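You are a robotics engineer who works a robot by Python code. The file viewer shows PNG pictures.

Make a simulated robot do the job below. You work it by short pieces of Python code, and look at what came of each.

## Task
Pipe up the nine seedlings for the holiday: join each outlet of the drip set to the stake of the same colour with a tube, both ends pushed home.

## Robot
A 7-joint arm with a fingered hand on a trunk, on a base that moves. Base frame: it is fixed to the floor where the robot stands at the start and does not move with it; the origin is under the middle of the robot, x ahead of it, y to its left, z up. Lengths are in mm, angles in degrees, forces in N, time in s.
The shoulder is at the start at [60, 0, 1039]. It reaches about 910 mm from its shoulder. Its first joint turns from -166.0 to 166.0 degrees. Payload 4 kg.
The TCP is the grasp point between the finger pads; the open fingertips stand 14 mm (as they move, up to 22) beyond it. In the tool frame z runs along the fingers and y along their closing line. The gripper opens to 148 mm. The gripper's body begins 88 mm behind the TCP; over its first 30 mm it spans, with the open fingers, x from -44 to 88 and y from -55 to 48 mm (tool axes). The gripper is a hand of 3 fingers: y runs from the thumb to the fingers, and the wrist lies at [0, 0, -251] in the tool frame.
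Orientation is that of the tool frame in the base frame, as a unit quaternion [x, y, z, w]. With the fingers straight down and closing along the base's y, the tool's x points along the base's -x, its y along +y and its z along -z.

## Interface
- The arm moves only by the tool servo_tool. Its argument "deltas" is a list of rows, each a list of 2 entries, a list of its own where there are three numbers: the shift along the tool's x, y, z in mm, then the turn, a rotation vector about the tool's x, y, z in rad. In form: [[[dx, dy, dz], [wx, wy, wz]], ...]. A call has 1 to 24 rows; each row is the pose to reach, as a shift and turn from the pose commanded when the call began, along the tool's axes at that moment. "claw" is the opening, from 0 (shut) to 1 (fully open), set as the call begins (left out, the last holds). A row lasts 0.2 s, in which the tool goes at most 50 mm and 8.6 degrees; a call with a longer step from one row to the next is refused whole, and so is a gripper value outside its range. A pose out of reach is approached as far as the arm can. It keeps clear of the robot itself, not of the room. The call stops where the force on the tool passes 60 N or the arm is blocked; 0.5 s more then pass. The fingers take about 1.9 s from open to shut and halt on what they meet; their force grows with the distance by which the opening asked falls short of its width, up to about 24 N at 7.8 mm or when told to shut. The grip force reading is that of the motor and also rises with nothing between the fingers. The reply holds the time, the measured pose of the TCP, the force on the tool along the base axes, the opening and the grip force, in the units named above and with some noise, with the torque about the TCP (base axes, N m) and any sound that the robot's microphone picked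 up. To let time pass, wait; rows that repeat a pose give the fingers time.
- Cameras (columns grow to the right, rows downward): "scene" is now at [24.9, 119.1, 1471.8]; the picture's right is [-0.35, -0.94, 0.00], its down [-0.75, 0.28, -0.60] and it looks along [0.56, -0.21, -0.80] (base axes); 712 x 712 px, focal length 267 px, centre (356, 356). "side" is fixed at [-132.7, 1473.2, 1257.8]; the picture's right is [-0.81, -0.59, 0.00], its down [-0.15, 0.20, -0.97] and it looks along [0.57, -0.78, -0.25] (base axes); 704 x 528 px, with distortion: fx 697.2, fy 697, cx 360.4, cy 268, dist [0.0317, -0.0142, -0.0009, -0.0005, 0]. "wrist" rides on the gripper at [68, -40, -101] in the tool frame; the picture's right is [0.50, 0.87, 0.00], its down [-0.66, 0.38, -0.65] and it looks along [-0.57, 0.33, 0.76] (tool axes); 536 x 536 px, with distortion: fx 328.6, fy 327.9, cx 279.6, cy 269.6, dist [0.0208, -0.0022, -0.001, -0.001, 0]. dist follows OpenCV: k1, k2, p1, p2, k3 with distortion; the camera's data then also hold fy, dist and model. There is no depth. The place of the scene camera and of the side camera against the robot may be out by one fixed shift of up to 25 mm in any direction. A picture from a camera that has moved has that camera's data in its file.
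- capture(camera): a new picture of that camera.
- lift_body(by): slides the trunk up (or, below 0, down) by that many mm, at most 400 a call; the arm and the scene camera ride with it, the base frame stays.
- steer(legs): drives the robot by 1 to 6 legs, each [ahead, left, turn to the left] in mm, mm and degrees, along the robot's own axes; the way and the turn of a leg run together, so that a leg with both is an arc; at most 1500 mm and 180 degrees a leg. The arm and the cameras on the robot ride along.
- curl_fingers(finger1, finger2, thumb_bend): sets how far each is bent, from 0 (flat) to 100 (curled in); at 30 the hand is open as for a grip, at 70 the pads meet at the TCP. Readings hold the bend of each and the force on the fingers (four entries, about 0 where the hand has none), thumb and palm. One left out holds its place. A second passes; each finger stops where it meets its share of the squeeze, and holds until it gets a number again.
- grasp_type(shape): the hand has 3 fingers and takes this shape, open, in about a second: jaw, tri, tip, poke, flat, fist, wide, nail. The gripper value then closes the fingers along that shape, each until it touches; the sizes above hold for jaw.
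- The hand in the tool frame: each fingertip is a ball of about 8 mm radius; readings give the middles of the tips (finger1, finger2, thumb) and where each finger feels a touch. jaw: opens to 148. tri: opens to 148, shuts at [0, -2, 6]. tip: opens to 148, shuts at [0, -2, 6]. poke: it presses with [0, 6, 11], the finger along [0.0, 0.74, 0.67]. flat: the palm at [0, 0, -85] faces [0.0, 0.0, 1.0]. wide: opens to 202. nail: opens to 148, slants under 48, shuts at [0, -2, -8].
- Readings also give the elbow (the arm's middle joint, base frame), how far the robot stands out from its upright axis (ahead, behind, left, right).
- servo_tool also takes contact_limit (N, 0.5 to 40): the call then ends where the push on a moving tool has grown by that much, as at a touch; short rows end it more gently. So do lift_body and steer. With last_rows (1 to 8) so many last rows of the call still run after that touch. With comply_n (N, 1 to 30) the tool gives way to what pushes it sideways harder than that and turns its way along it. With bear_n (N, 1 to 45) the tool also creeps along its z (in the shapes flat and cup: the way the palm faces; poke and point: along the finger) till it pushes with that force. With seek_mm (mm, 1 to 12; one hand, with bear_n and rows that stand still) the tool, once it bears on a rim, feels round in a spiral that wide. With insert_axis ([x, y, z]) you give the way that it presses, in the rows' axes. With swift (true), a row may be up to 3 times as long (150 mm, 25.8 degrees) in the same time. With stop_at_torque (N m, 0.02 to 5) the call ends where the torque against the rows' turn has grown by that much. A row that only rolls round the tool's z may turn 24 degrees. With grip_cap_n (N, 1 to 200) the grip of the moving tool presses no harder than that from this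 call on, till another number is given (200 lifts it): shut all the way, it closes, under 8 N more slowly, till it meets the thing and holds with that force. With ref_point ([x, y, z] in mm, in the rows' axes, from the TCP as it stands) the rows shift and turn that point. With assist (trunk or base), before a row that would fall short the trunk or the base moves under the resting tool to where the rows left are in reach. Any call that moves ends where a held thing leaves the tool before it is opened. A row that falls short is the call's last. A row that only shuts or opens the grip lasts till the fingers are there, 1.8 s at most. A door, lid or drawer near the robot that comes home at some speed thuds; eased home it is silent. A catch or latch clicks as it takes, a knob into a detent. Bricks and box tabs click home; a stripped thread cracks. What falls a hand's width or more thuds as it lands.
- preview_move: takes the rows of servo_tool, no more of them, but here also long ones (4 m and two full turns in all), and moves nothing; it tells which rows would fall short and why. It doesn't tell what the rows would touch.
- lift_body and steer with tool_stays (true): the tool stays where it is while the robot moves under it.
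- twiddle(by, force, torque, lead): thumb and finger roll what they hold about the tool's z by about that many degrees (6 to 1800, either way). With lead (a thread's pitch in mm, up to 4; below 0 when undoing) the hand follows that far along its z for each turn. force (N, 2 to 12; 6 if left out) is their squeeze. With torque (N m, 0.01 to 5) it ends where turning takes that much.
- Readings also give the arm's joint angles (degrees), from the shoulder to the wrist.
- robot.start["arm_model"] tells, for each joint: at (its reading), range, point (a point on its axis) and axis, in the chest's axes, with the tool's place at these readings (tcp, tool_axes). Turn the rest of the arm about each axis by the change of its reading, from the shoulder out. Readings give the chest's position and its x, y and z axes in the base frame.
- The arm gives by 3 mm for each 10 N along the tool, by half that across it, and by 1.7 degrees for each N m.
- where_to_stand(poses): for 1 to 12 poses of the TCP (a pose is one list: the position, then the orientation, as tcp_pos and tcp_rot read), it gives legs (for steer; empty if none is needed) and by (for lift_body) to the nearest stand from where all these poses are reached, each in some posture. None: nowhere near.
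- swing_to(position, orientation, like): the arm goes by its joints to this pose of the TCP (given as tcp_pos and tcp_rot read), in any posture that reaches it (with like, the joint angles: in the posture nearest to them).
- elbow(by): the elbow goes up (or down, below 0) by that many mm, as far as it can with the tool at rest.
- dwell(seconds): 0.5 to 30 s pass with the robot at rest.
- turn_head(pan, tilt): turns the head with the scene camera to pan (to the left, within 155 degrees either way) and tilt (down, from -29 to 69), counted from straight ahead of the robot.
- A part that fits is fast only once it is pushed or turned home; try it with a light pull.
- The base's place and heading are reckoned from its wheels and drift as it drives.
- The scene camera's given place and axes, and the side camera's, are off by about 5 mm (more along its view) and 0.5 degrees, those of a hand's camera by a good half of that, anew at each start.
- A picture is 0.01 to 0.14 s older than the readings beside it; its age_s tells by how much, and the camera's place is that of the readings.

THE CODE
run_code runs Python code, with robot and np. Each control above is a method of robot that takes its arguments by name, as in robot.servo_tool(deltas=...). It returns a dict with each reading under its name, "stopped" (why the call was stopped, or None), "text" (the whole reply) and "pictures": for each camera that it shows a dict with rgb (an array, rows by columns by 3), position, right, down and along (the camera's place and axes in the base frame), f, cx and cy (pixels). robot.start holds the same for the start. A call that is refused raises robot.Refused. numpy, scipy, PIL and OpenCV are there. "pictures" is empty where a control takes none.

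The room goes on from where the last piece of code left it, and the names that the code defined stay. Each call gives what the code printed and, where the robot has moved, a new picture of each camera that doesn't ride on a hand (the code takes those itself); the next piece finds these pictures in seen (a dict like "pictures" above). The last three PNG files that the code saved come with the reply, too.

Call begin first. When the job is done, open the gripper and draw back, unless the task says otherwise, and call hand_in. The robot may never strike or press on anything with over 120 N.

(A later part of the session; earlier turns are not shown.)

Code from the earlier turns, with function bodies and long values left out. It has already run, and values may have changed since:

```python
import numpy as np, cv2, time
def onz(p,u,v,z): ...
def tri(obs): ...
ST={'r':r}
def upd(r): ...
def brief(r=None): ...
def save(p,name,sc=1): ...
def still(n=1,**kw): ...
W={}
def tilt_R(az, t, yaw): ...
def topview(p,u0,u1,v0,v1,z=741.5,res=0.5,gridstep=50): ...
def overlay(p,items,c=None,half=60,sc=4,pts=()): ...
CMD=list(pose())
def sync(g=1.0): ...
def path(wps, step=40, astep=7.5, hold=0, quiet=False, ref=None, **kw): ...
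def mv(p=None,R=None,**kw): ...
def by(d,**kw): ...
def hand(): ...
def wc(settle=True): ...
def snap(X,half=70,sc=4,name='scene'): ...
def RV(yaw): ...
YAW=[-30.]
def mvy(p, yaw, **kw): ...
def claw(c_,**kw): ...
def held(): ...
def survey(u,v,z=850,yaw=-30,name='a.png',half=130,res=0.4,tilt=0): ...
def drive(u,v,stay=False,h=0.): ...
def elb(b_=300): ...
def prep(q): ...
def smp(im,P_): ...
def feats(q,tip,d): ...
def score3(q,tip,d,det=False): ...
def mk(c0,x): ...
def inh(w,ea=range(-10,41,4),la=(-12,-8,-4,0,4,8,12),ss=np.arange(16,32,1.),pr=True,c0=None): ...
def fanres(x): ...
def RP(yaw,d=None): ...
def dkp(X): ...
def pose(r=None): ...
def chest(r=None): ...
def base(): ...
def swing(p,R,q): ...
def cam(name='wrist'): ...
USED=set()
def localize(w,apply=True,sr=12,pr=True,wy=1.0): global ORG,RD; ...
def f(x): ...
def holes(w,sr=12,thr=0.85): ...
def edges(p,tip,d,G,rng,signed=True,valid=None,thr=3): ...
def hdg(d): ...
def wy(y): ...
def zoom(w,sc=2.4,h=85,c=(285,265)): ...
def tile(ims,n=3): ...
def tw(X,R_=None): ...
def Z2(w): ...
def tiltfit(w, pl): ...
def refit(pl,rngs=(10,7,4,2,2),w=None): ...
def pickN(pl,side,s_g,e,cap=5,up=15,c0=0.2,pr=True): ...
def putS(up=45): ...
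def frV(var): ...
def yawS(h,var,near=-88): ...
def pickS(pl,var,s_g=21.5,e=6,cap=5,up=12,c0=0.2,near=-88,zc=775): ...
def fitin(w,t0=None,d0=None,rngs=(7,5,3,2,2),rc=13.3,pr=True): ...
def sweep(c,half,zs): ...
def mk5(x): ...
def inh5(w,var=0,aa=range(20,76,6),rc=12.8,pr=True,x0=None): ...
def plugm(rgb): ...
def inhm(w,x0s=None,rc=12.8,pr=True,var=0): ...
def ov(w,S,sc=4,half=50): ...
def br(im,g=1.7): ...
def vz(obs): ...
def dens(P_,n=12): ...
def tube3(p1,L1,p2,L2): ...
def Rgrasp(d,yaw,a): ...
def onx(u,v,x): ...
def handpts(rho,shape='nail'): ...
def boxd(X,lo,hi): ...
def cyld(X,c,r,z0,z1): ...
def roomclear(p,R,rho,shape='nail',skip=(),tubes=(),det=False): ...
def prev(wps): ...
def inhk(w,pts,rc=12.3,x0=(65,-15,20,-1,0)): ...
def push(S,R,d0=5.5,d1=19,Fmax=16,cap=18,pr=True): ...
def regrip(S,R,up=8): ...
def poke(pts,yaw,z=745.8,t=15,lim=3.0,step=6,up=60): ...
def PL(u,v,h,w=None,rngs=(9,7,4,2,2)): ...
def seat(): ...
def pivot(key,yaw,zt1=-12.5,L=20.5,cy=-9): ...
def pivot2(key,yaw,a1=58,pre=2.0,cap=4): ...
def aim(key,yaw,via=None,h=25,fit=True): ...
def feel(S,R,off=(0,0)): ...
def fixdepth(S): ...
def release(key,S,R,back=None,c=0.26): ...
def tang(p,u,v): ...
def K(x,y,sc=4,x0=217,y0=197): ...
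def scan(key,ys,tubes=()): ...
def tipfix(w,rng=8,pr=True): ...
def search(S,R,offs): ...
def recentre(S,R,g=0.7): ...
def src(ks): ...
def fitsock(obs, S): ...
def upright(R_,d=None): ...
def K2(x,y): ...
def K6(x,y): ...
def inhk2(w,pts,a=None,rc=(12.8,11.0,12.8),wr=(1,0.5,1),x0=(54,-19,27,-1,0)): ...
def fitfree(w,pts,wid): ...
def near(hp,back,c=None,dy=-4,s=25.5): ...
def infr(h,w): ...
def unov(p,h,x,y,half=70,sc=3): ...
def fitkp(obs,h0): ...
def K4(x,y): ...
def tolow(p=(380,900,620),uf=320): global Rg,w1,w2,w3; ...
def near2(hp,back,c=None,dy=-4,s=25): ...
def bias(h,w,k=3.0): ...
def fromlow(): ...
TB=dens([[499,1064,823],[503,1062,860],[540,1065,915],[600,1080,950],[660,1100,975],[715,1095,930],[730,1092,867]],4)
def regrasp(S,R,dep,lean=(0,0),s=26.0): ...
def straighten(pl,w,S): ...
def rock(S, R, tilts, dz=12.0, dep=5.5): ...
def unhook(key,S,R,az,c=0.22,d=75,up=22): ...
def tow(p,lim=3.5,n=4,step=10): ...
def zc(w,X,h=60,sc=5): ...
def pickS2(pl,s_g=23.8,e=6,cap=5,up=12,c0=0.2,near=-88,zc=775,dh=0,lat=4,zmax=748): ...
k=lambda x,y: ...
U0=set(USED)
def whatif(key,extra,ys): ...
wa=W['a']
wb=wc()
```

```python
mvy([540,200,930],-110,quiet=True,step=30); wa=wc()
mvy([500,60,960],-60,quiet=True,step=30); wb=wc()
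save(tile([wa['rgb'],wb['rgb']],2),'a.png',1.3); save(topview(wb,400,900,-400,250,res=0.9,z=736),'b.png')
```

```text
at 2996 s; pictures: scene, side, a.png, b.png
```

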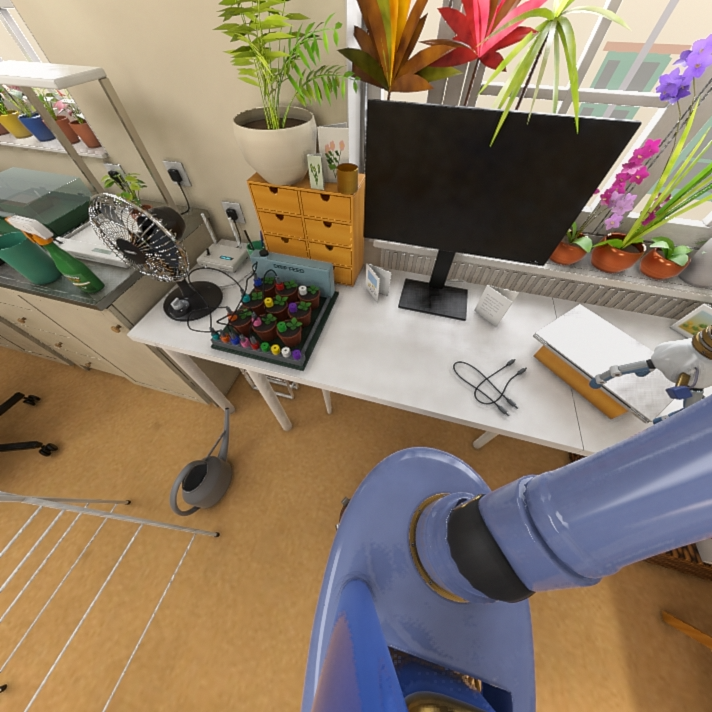

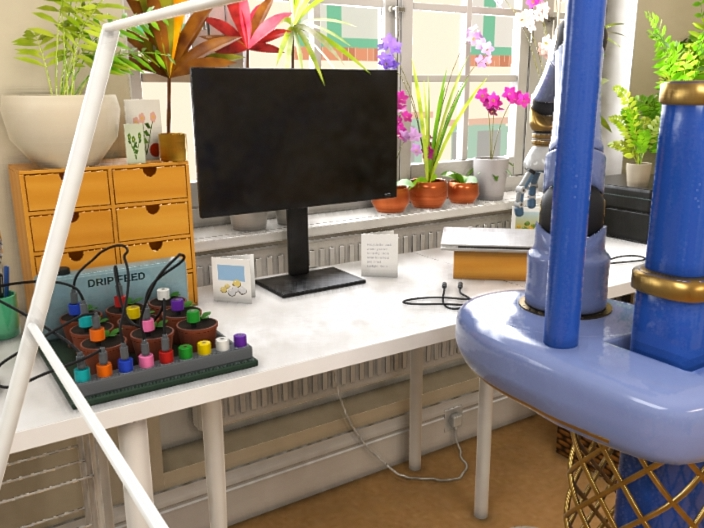

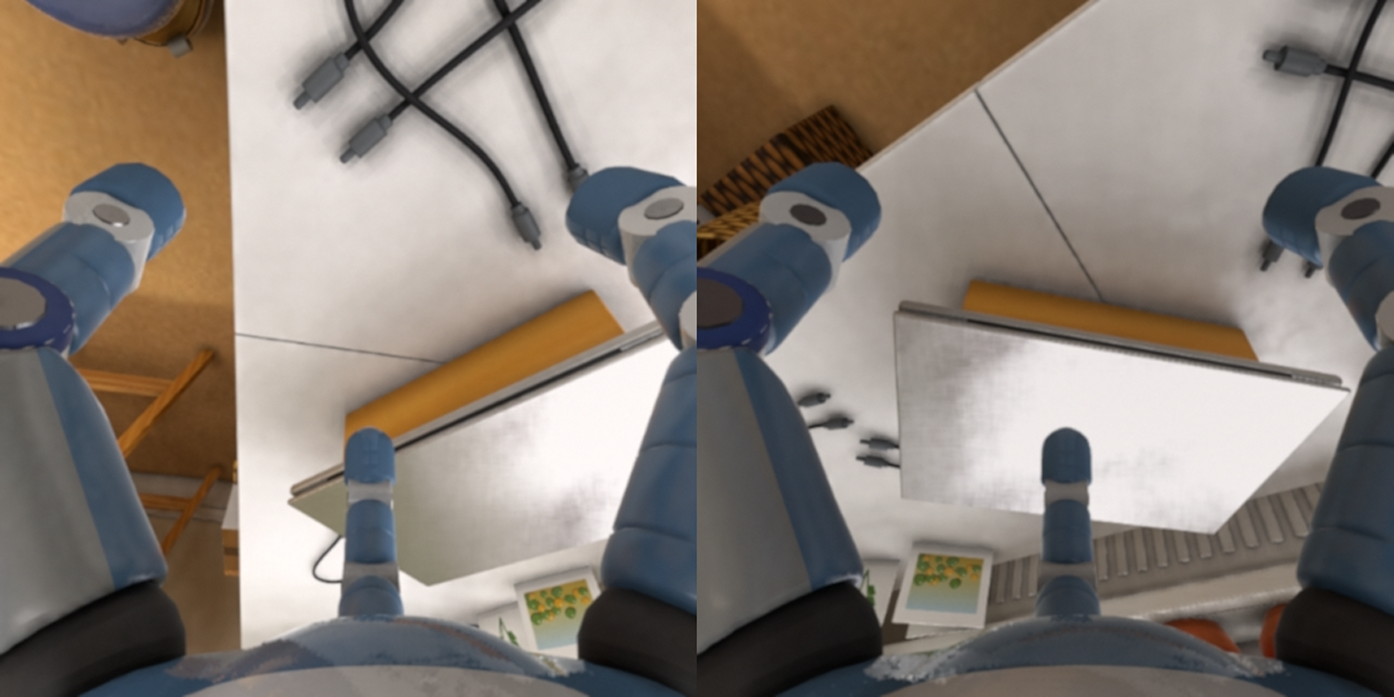

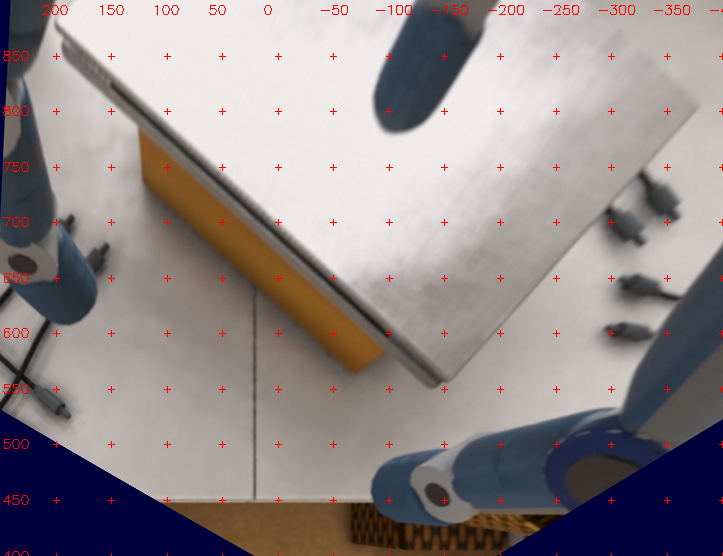

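```python
c1=tri([(wa,289/1.3,501/1.3),(wb,(894-697)/1.3,313/1.3)]); c2=tri([(wa,429/1.3,585/1.3),(wb,(903-697)/1.3,497/1.3)]); print(c1,c2)
z_=c1[0][2]; print(onz(wb,(1349-697)/1.3,390/1.3,z_),onz(wb,(1216-697)/1.3,533/1.3,z_))
W['a']=wa; pl=PL(523,186,-131)
```

```text
(array([518.42, -76.41, 834.9 ]), [0.1, 0.1]) (array([ 688.1, -227.9,  836.7]), [0.4, 0.4])
[740.49 168.83 834.9 ] [916.05  16.74 834.9 ]
plug [522.66 186.46 742.4 ] -130.2 (0.02, [75])
at 2996 s; pictures: none, as the robot has not moved
```

```python
mvy([540,200,900],0,quiet=True,step=30)
r=mvy([538,204,820],50,step=25,quiet=True)
ok=pickS2(pl,s_g=24.3,c0=0.2,near=50,zc=775,up=8); print(ok)
if ok: save(br(seat(),1.4),'a.png')
```

```text
refit [ 1.11 -1.05  0.  ] -131.0 (0.17, [123])
t 3007.3 pos [536.7  205.44 740.1 ] F [-0.31 -0.56  2.2 ] w 29.3 gf 0.0 q [38, 44, 21, 110, -36, 36, -130] stop stopped in row 12: the force on the tool changed by as much as was asked; the commanded pose now lies on the row's line, as far along as the tool got 
z1 748.0611087912662
  tips [[19.1, 10.4, -7.8], [-19.1, 11.3, -7.5], [-0.4, -22.1, -7.8]] ff [0.0, 0.1, 0.1, 0.1, 0.0, 0.0] gf 0.0 touch None F [-0.31 -0.56  2.2 ]
touch too high 748.0611087912662
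None
at 3009 s; pictures: scene, side, p.png
```

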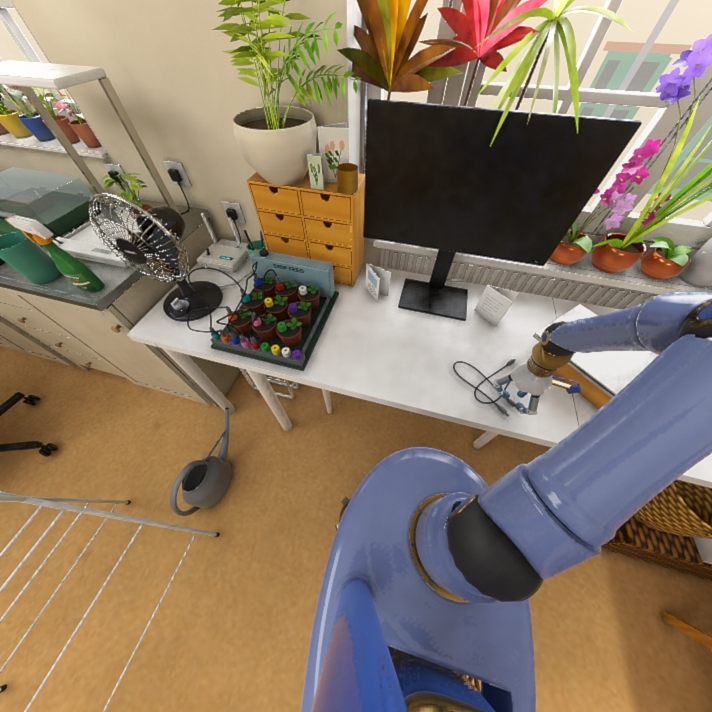

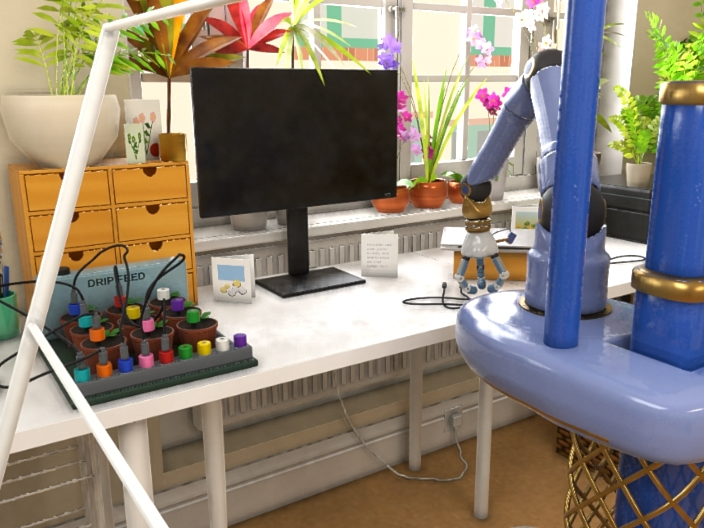

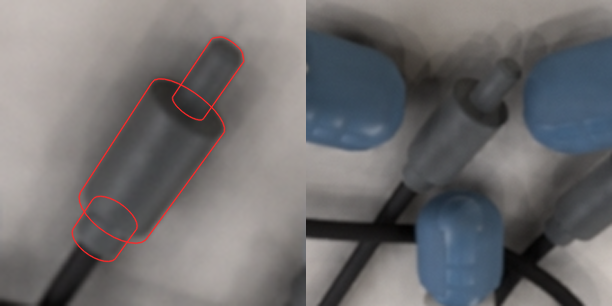

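```python
def pickS3(pl,s_g=24.3,s0=17,e=3,cap=5,up=8,c0=0.2,near=50,zc=775,lat=4,zmax=747):
    ex,es=frV(0); ref=lat*es+[0,0,-8]
    h=hdg(pl[1]); yaw=yawS(h,0,near); g=pl[0]-s_g*pl[1]
    if CMD[0][2]<zc-3: by([0,0,zc-CMD[0][2]],quiet=True)
    r=mvy(np.r_[g[:2],zc],yaw,quiet=True,claw=0.3,grip_cap_n=200)
    p2,w=refit(pl); print('refit',p2[0]-pl[0],round(hdg(p2[1]),1),p2[3])
    ims=[overlay(w,[p2[:2]],half=51,sc=3)]
    if p2[3][0]>0.45 or p2[3][1][0]<45: save(tile(ims),'p.png'); print('bad fit'); return None
    h=hdg(p2[1]); yaw=yawS(h,0,yaw); YAW[0]=yaw; R=tilt_R(h+180,e,yaw); g=p2[0]-s_g*p2[1]; g0=p2[0]-s0*p2[1]
    mv(np.r_[g0[:2],764],R,ref=ref,quiet=True,claw=c0,step=10,hold=2)
    mv(np.r_[g0[:2],754],R,ref=ref,quiet=True,step=5)
    r=path([(np.r_[g0[:2],740],R)],ref=ref,step=1.0,contact_limit=2.0,quiet=True); z1=tw(ref)[2]; print('z1',z1); hand()
    if z1>zmax: print('touch too high',z1); ims.append(zoom(cam('wrist'),1.8)); by([0,0,25],quiet=True); save(tile(ims),'p.png'); return None
    mv(np.r_[g0[:2],z1+1.5],R,ref=ref,quiet=True); mv(np.r_[g[:2],z1+1.5],R,ref=ref,step=1.5,contact_limit=2.5,quiet=True)
    ims.append(zoom(cam('wrist'),1.8))
    r=path([(np.r_[g[:2],740],R)],ref=ref,step=0.8,contact_limit=2.0,quiet=True)
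    still(8,claw=0,grip_cap_n=cap,bear_n=2); sync(); ims.append(zoom(cam('wrist'),1.8))
    by([0,0,up],step=4,quiet=True); ims.append(zoom(cam('wrist'),1.8)); hand()
    save(br(tile(ims,4),1.4),'p.png')
    return held()
ok=pickS3(pl); print(ok)
if ok: save(br(seat(),1.4),'a.png')
```

```text
refit [ 0.72 -0.24  0.  ] -131.5 (0.14, [122])
t 3016.6 pos [532.41 201.42 737.4 ] F [-0.02 -0.22  1.8 ] w 29.7 gf 0.0 q [41, 44, 22, 111, -35, 33, -132] stop stopped in row 13: the force on the tool changed by as much as was asked; the commanded pose now lies on the row's line, as far along as the tool got 
z1 745.3948122904173
  tips [[20.4, 10.4, -7.1], [-20.4, 11.1, -8.5], [0.1, -22.5, -7.4]] ff [0.1, 0.0, 0.0, 0.1, 0.1, 0.0] gf 0.0 touch None F [-0.02 -0.22  1.8 ]
t 3022.0 pos [535.1  205.65 736.9 ] F [ 1.11 -0.08  2.3 ] w 30.1 gf 0.0 q [41, 45, 22, 110, -35, 33, -132] stop stopped in row 5: the force on the tool changed by as much as was asked; the commanded pose now lies on the row's line, as far along as the tool got 
  tips [[11.4, 8.3, -8.8], [-10.3, 6.3, -8.5], [0.4, -16.6, -8.1]] ff [3.3, 2.0, 0.0, 0.0, 4.1, 0.0] gf 3.6 touch [[6.8, 3.2, -8.0], [-9.7, 1.0, -8.2], [-0.8, -11.2, -7.9]] F [-0.09 -0.58  0.3 ]
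True
  tips [[10.4, 7.8, -9.0], [-10.1, 6.0, -8.8], [0.4, -16.6, -8.1]] ff [7.2, 4.6, 0.0, 0.0, 8.2, 0.0] gf 8.7 touch [[5.7, 3.5, -8.1], [-8.1, 1.4, -6.6], [-1.3, -9.7, -8.1]] F [ 0.3 -0.2 -0.1]
at 3031 s; pictures: scene, side, p.png, a.png
```

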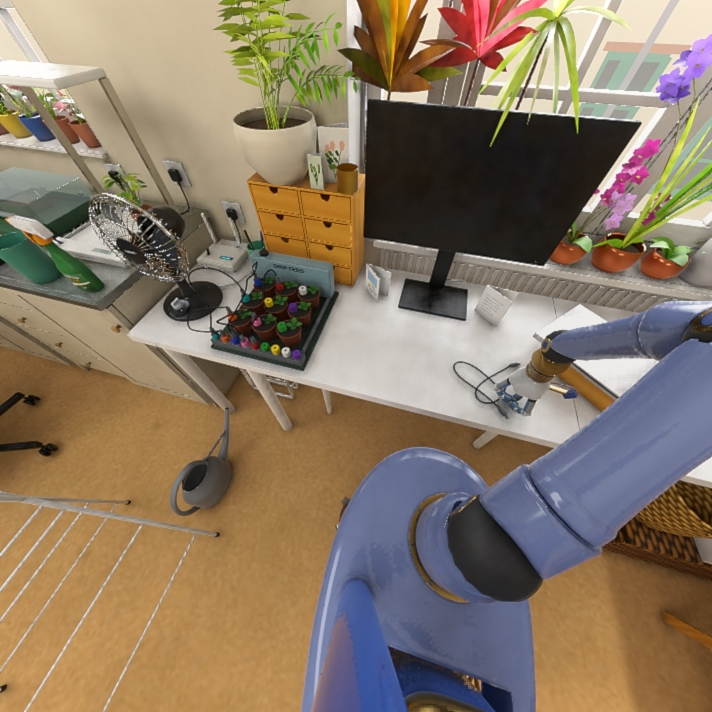

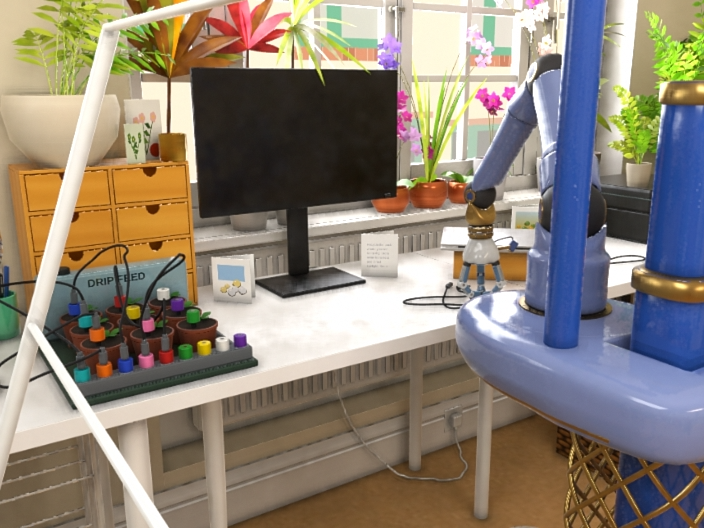

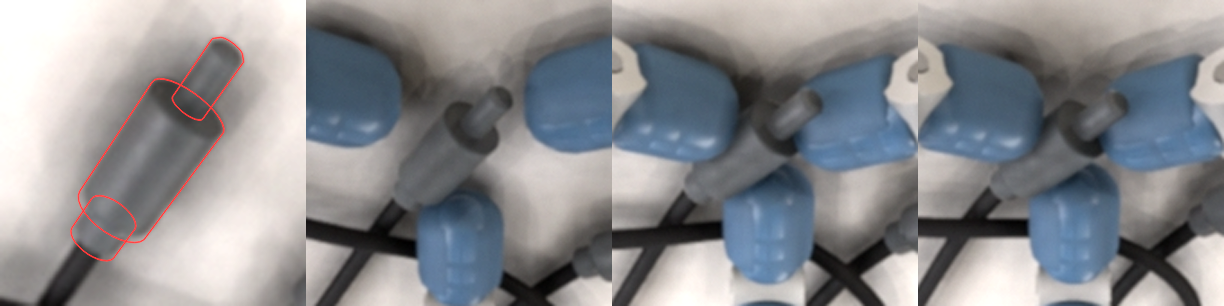

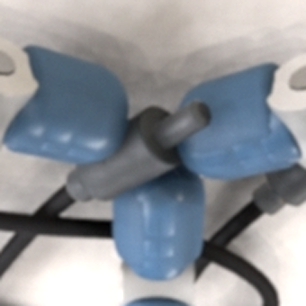

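```python
ims=[]
for p in ([490,140,752],[450,70,760]):
    r=mv(p,step=8,contact_limit=3,quiet=True); ims.append(snap(np.array([540,220,742.]),65,5,'scene')); hand()
save(tile(ims,2),'a.png'); save(wc(),'b.png',1.3)
```

```text
tips [[10.4, 7.8, -9.0], [-10.2, 6.0, -9.1], [0.4, -16.6, -8.1]] ff [7.3, 4.6, 0.0, 0.0, 8.3, 0.0] gf 8.0 touch [[6.1, 4.3, -7.7], [-8.3, 1.1, -8.1], [-1.8, -10.6, -8.1]] F [0.41 0.06 0.2 ]
  tips [[8.3, 7.7, -8.7], [-9.3, 6.4, -9.9], [0.4, -16.6, -8.1]] ff [7.2, 4.7, 0.0, 0.1, 8.3, 0.1] gf 8.2 touch [[6.2, 4.7, -7.6], [-8.4, 0.7, -6.7], [-1.3, -9.9, -8.0]] F [ 0.1 -0.5  0.5]
at 3043 s; pictures: scene, side, a.png, b.png
```

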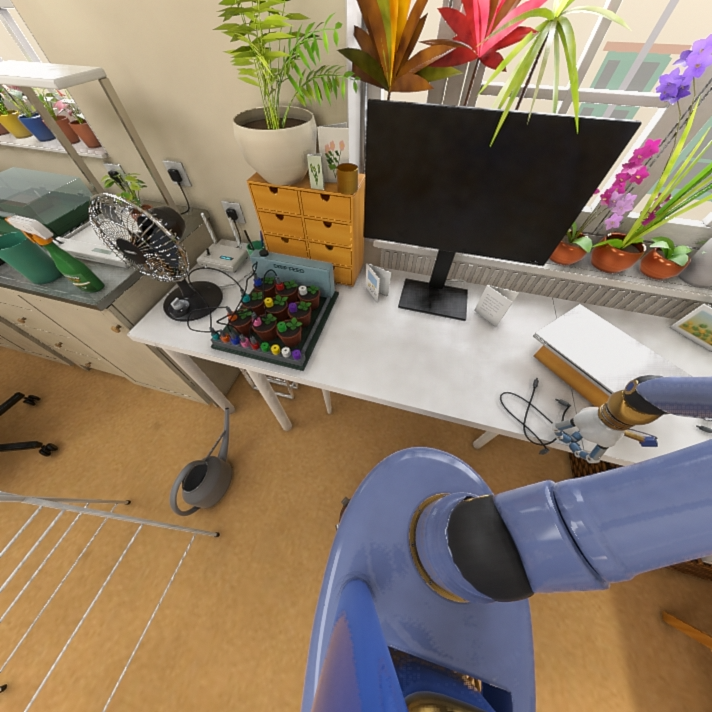

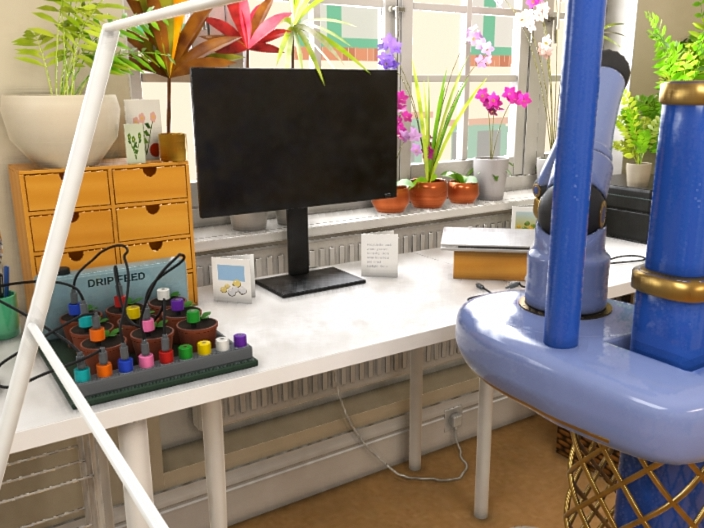

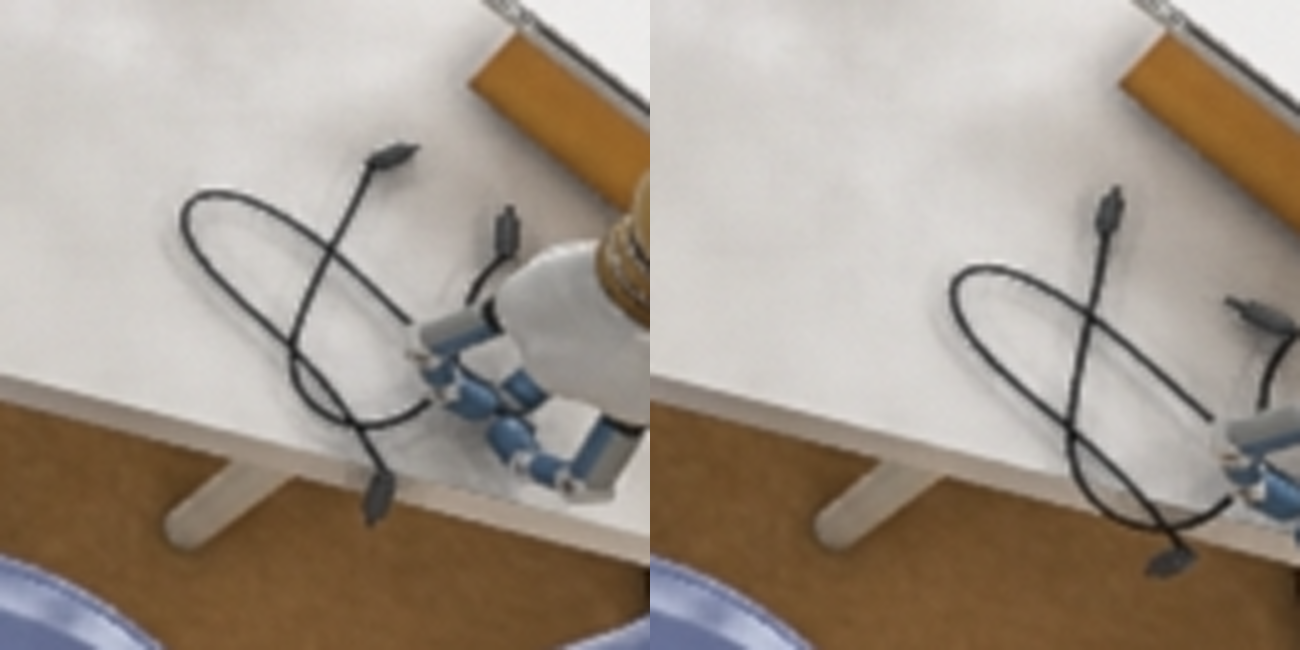

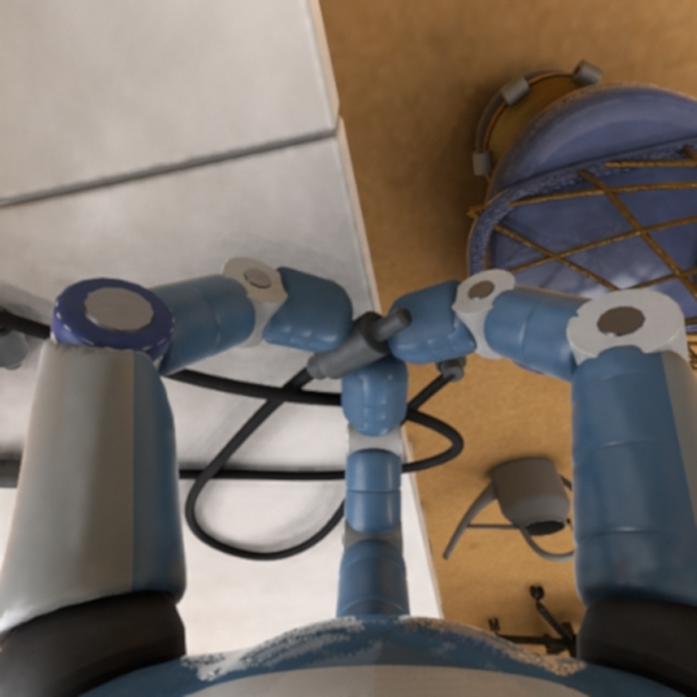

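```python
ims=[]
for p in ([510,150,760],[560,290,760],[610,430,762]):
    r=mv(p,step=8,contact_limit=3,quiet=True); ims.append(snap(np.array([560,300,742.]),85,3.5,'scene')); hand()
    if r['stopped']: break
save(tile(ims,3),'a.png'); save(wc(),'b.png',1.3)
```

```text
tips [[8.3, 7.7, -8.7], [-9.3, 6.4, -9.9], [0.4, -16.6, -8.1]] ff [7.2, 4.6, 0.1, 0.1, 8.4, 0.0] gf 8.1 touch [[6.1, 4.3, -7.5], [-7.3, 1.6, -7.0], [-1.4, -9.7, -7.6]] F [0.03 0.45 0.5 ]
  tips [[8.3, 7.7, -8.7], [-9.3, 6.4, -9.9], [0.4, -16.6, -8.1]] ff [7.0, 4.5, 0.0, 0.0, 8.4, 0.0] gf 8.4 touch [[5.4, 4.3, -7.4], [-6.5, 0.4, -7.0], [-1.5, -10.7, -7.5]] F [ 0.15 -0.37  0.1 ]
  tips [[8.3, 7.7, -8.7], [-9.3, 6.4, -9.9], [0.4, -16.6, -8.1]] ff [7.1, 4.5, 0.0, 0.1, 8.4, 0.0] gf 8.4 touch [[4.9, 4.0, -8.5], [-6.9, 0.6, -7.6], [-0.4, -11.4, -8.1]] F [ 0.28 -0.42 -0.1 ]
at 3065 s; pictures: scene, side, a.png, b.png
```

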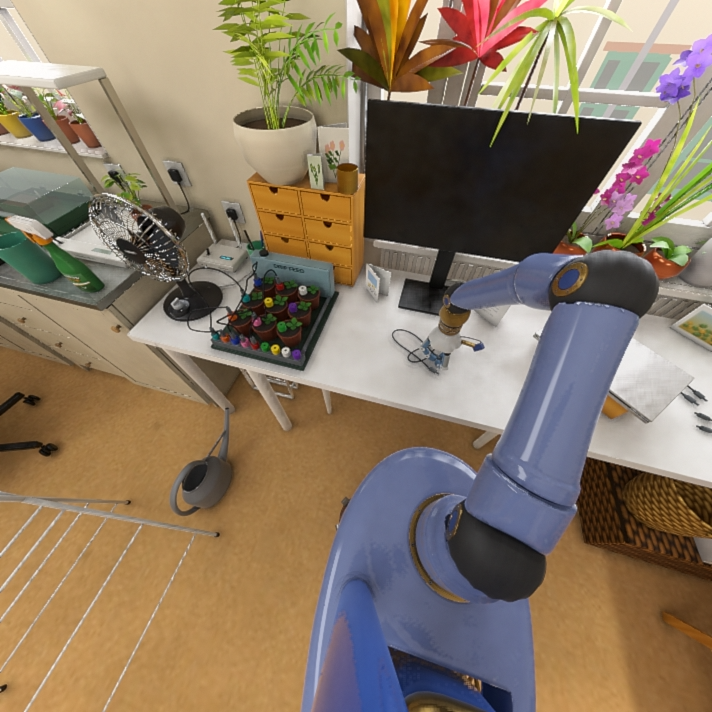

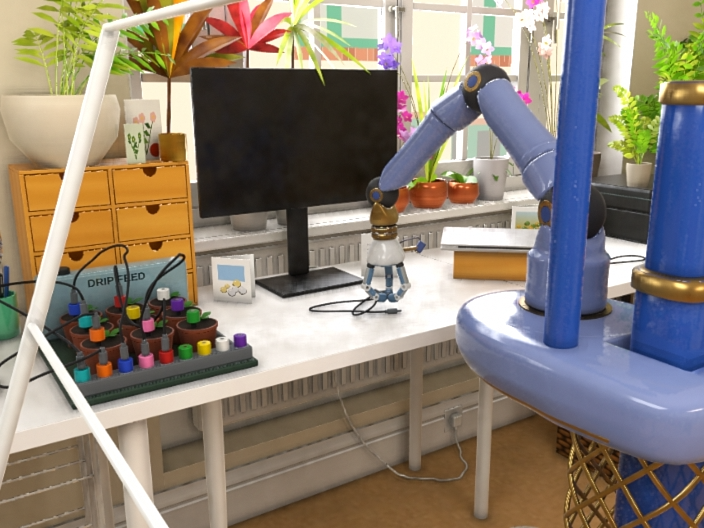

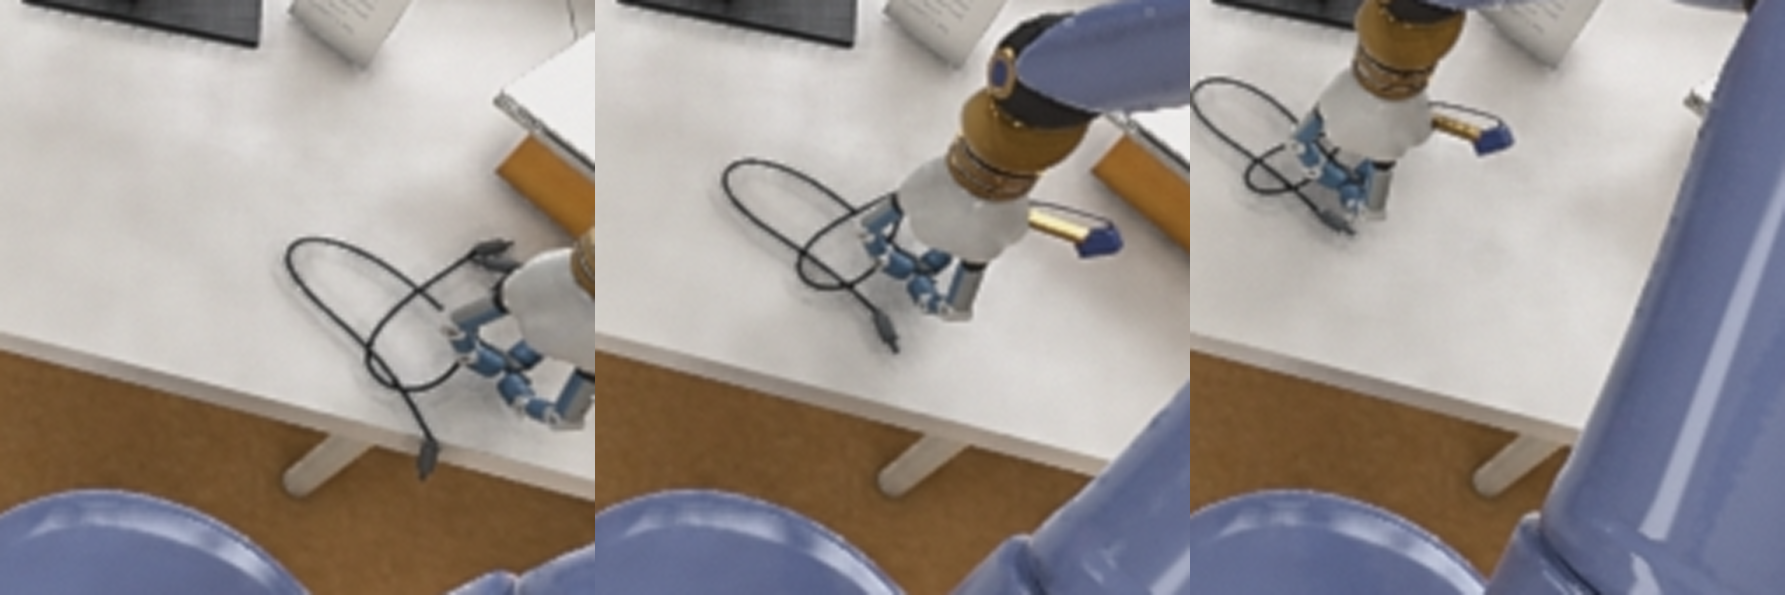

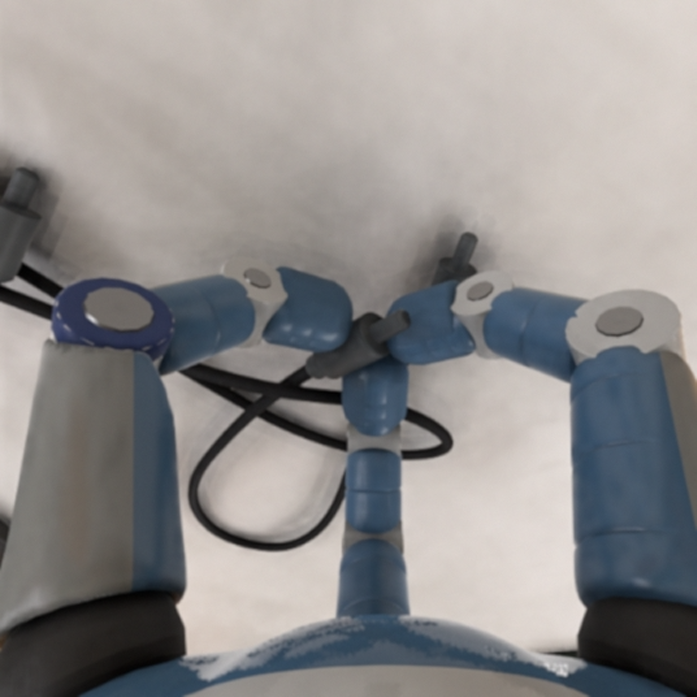

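```python
ims=[]
for p in ([615,435,830],[625,450,900],[635,470,970]):
    r=mv(p,step=6,contact_limit=3,quiet=True); upd(robot.dwell(seconds=0.7)); ims.append(snap(np.array([620,470,850.]),90,3,'side'))
    if r['stopped']: break
hand(); save(tile(ims,3),'a.png'); save(wc(),'b.png',1.3)
```

```text
['heard: thud']
  tips [[9.1, 7.2, -9.5], [-9.3, 6.4, -9.9], [0.4, -16.6, -8.1]] ff [6.3, 5.3, 0.0, 0.0, 9.3, 0.0] gf 7.9 touch [[4.8, 3.2, -9.3], [-6.9, 0.8, -6.8], [-0.3, -11.8, -8.8]] F [-0.57 -0.45 -0.1 ]
at 3083 s; pictures: scene, side, a.png, b.png
```

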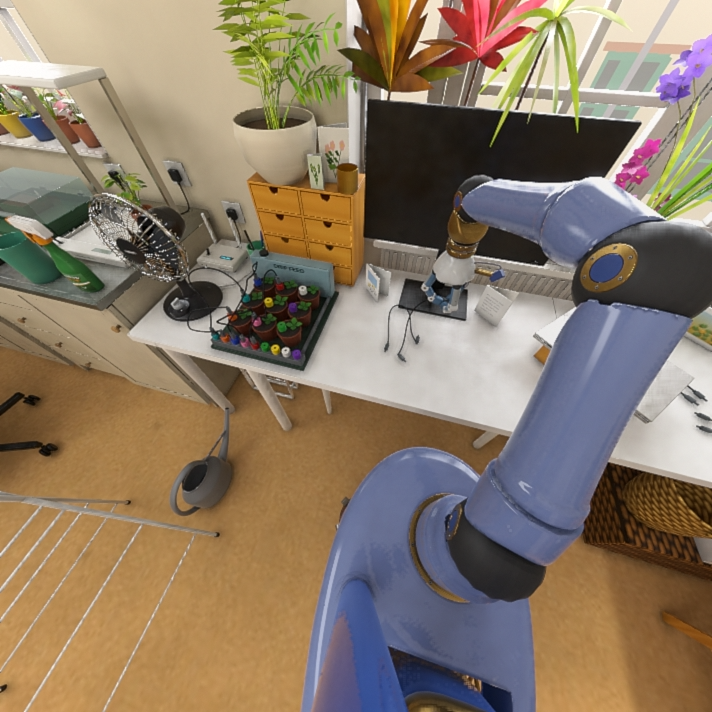

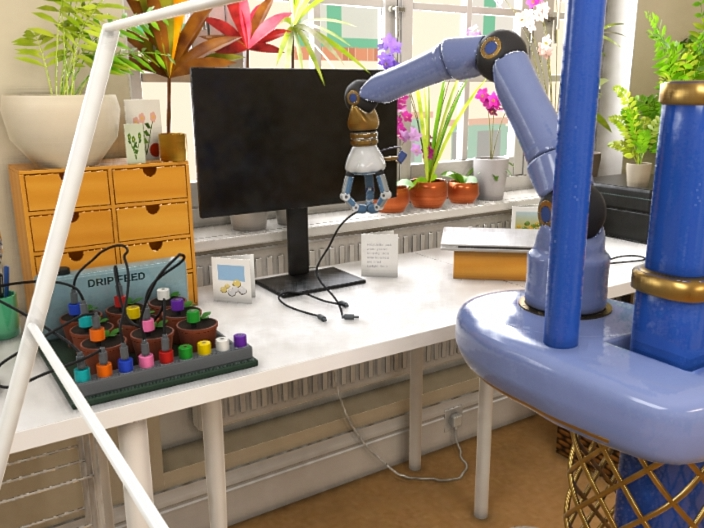

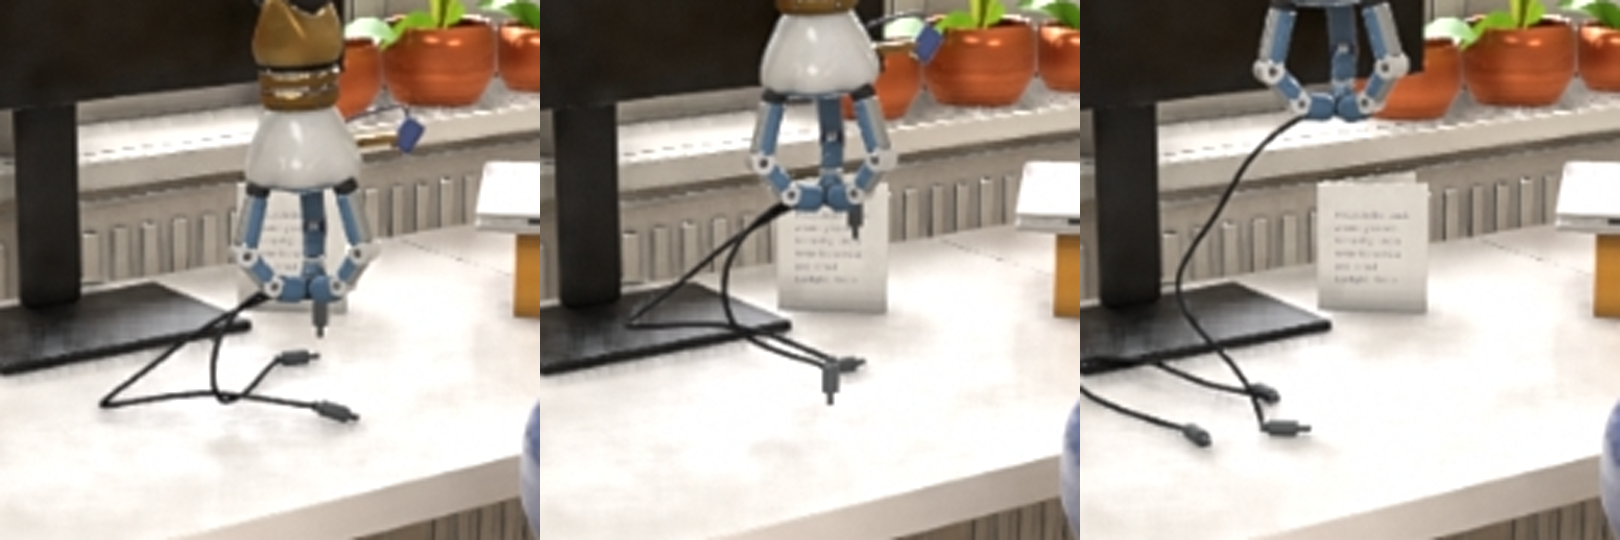

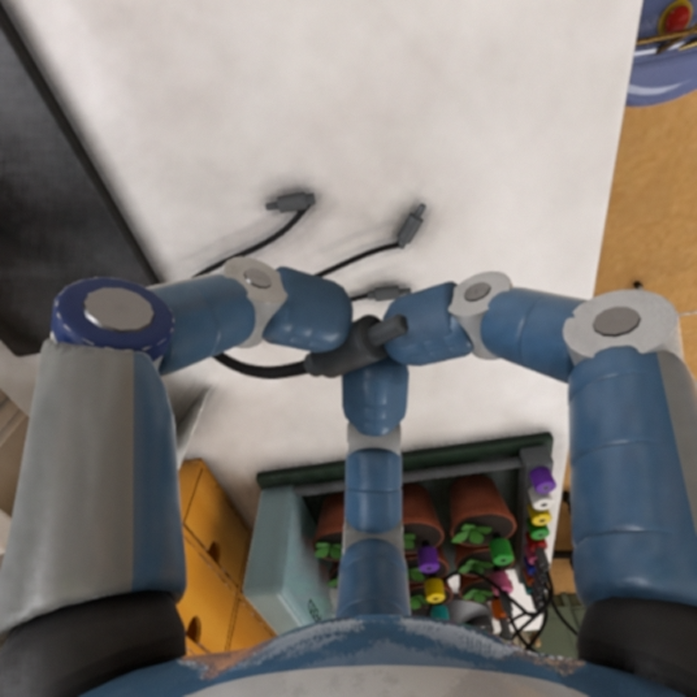

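```python
r=mv([640,440,1060],step=12,quiet=True); s0=snap(np.array([620,470,850.]),110,2.5,'side')
r=mvy([690,300,1060],10,step=15,quiet=True)
r=path([([680,300,950],None),([610,310,840],None),([540,320,765],None)],step=12,quiet=True); hand()
r=by([0,0,-32],step=1.5,contact_limit=2,quiet=True)
claw(0.24,grip_cap_n=200); sync(); by([0,0,45],step=10,quiet=True,claw=0.3); upd(robot.dwell(seconds=1))
survey(640,420,930,-10,half=230,res=0.6); save(s0,'b.png')
```

```text
tips [[7.9, 6.9, -8.9], [-9.3, 6.4, -9.9], [0.6, -14.9, -7.8]] ff [8.6, 9.1, 0.0, 0.1, 13.4, 0.0] gf 11.3 touch [[5.2, 3.3, -9.0], [-6.7, 1.5, -7.8], [-1.1, -11.2, -7.4]] F [-0.65 -0.27 -0.5 ]
t 3104.8 pos [540.48 319.7  736.8 ] F [-0.27 -0.65  1.  ] w 11.7 gf 11.9 q [22, 40, 16, 118, -24, 25, -87] stop stopped in row 22: the force on the tool changed by as much as was asked; the commanded pose now lies on the row's line, as far along as the tool got
at 3113 s; pictures: scene, side, a.png, b.png
```

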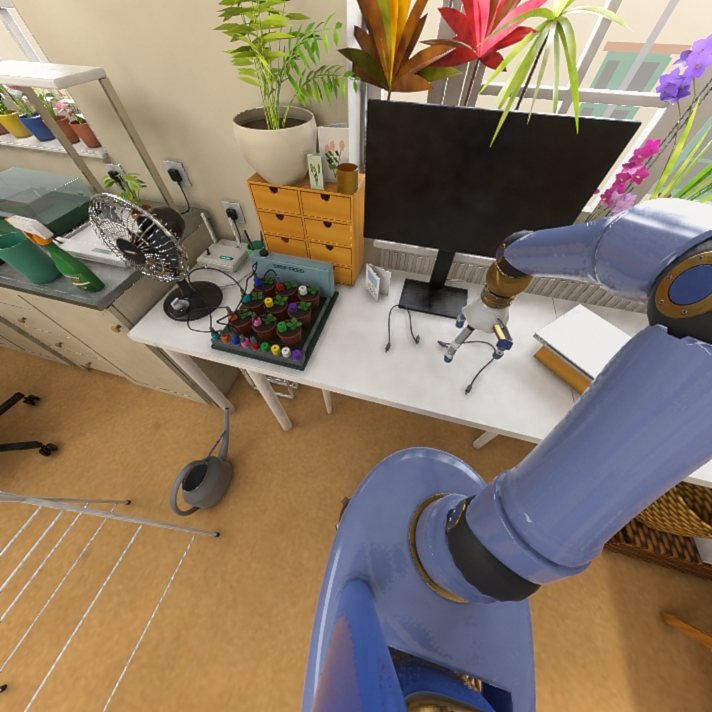

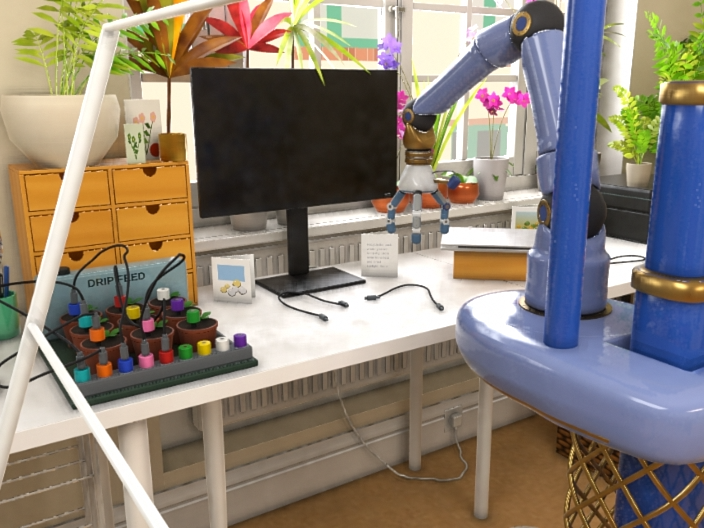

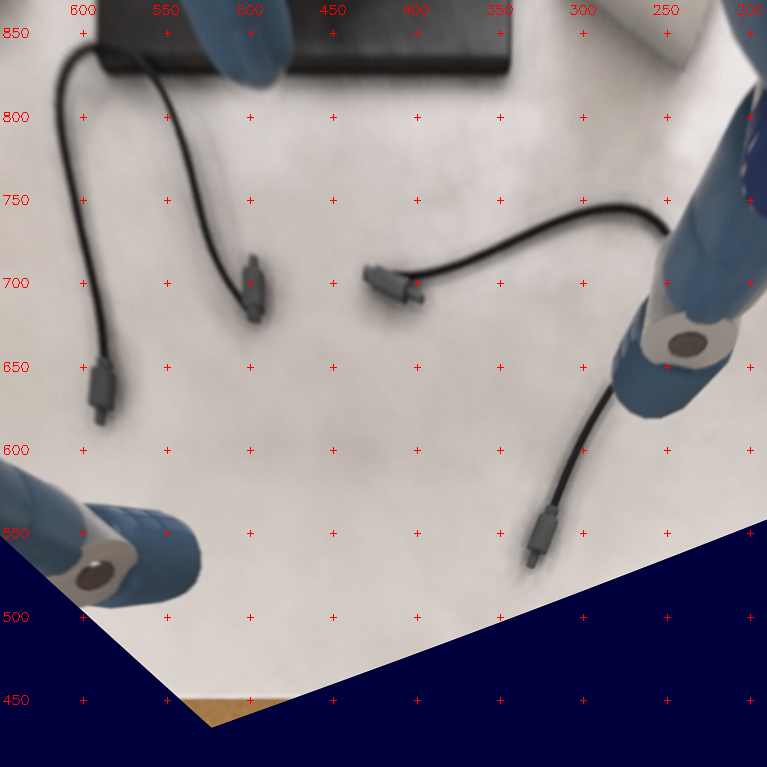

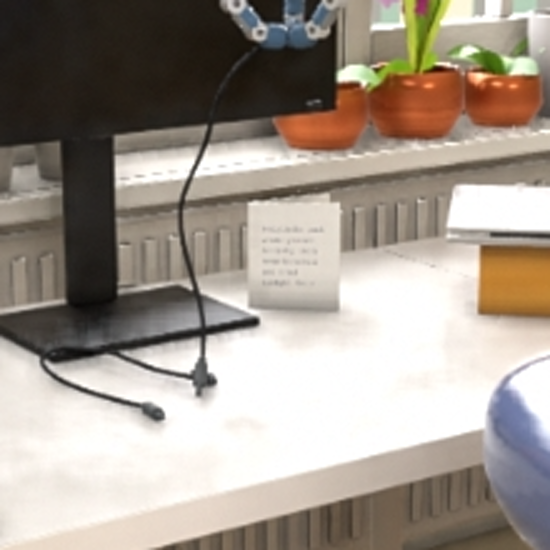

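```python
survey(630,590,830,0,half=70,res=0.25); pl=PL(615,590,179)
ok=pickS2(pl,s_g=24.6,c0=0.2,near=0,zc=775,up=10); print(ok)
if ok: save(br(seat(),1.4),'b.png')
```

```text
plug [616.09 591.08 742.4 ] 175.4 (0.0, [77])
refit [ 0.18 -0.59  0.  ] 175.1 (0.06, [124])
t 3124.4 pos [641.29 593.64 736.3 ] F [-0.28 -0.11  3.1 ] w 28.8 gf 0.1 q [-8, 60, 23, 75, -21, 54, -50] stop stopped in row 16: the force on the tool changed by as much as was asked; the commanded pose now lies on the row's line, as far along as the tool got 
z1 744.2567582904497
  tips [[19.4, 10.9, -7.8], [-18.7, 10.5, -7.0], [0.0, -22.3, -8.2]] ff [0.1, 2.5, 0.1, 0.0, 0.1, 0.0] gf 0.1 touch [None, [-21.3, 11.1, -1.4], None] F [-0.28 -0.11  3.1 ]
  tips [[10.8, 6.5, -9.1], [-11.2, 8.3, -9.2], [0.3, -15.5, -9.0]] ff [2.2, 2.4, 0.0, 0.0, 4.0, 0.1] gf 4.9 touch [[8.6, 0.8, -3.9], [-10.6, 2.4, -7.9], [0.0, -11.6, -7.4]] F [ 0.04 -0.09  0.3 ]
True
  tips [[6.8, 6.6, -9.6], [-8.5, 7.3, -9.1], [-0.2, -15.2, -7.9]] ff [4.9, 5.9, 0.1, 0.0, 8.1, 0.0] gf 8.5 touch [[5.3, 1.7, -4.7], [-5.8, 1.8, -7.0], [1.6, -9.8, -5.8]] F [ 0.11 -0.28 -0.3 ]
at 3131 s; pictures: scene, side, a.png, p.png, b.png
```

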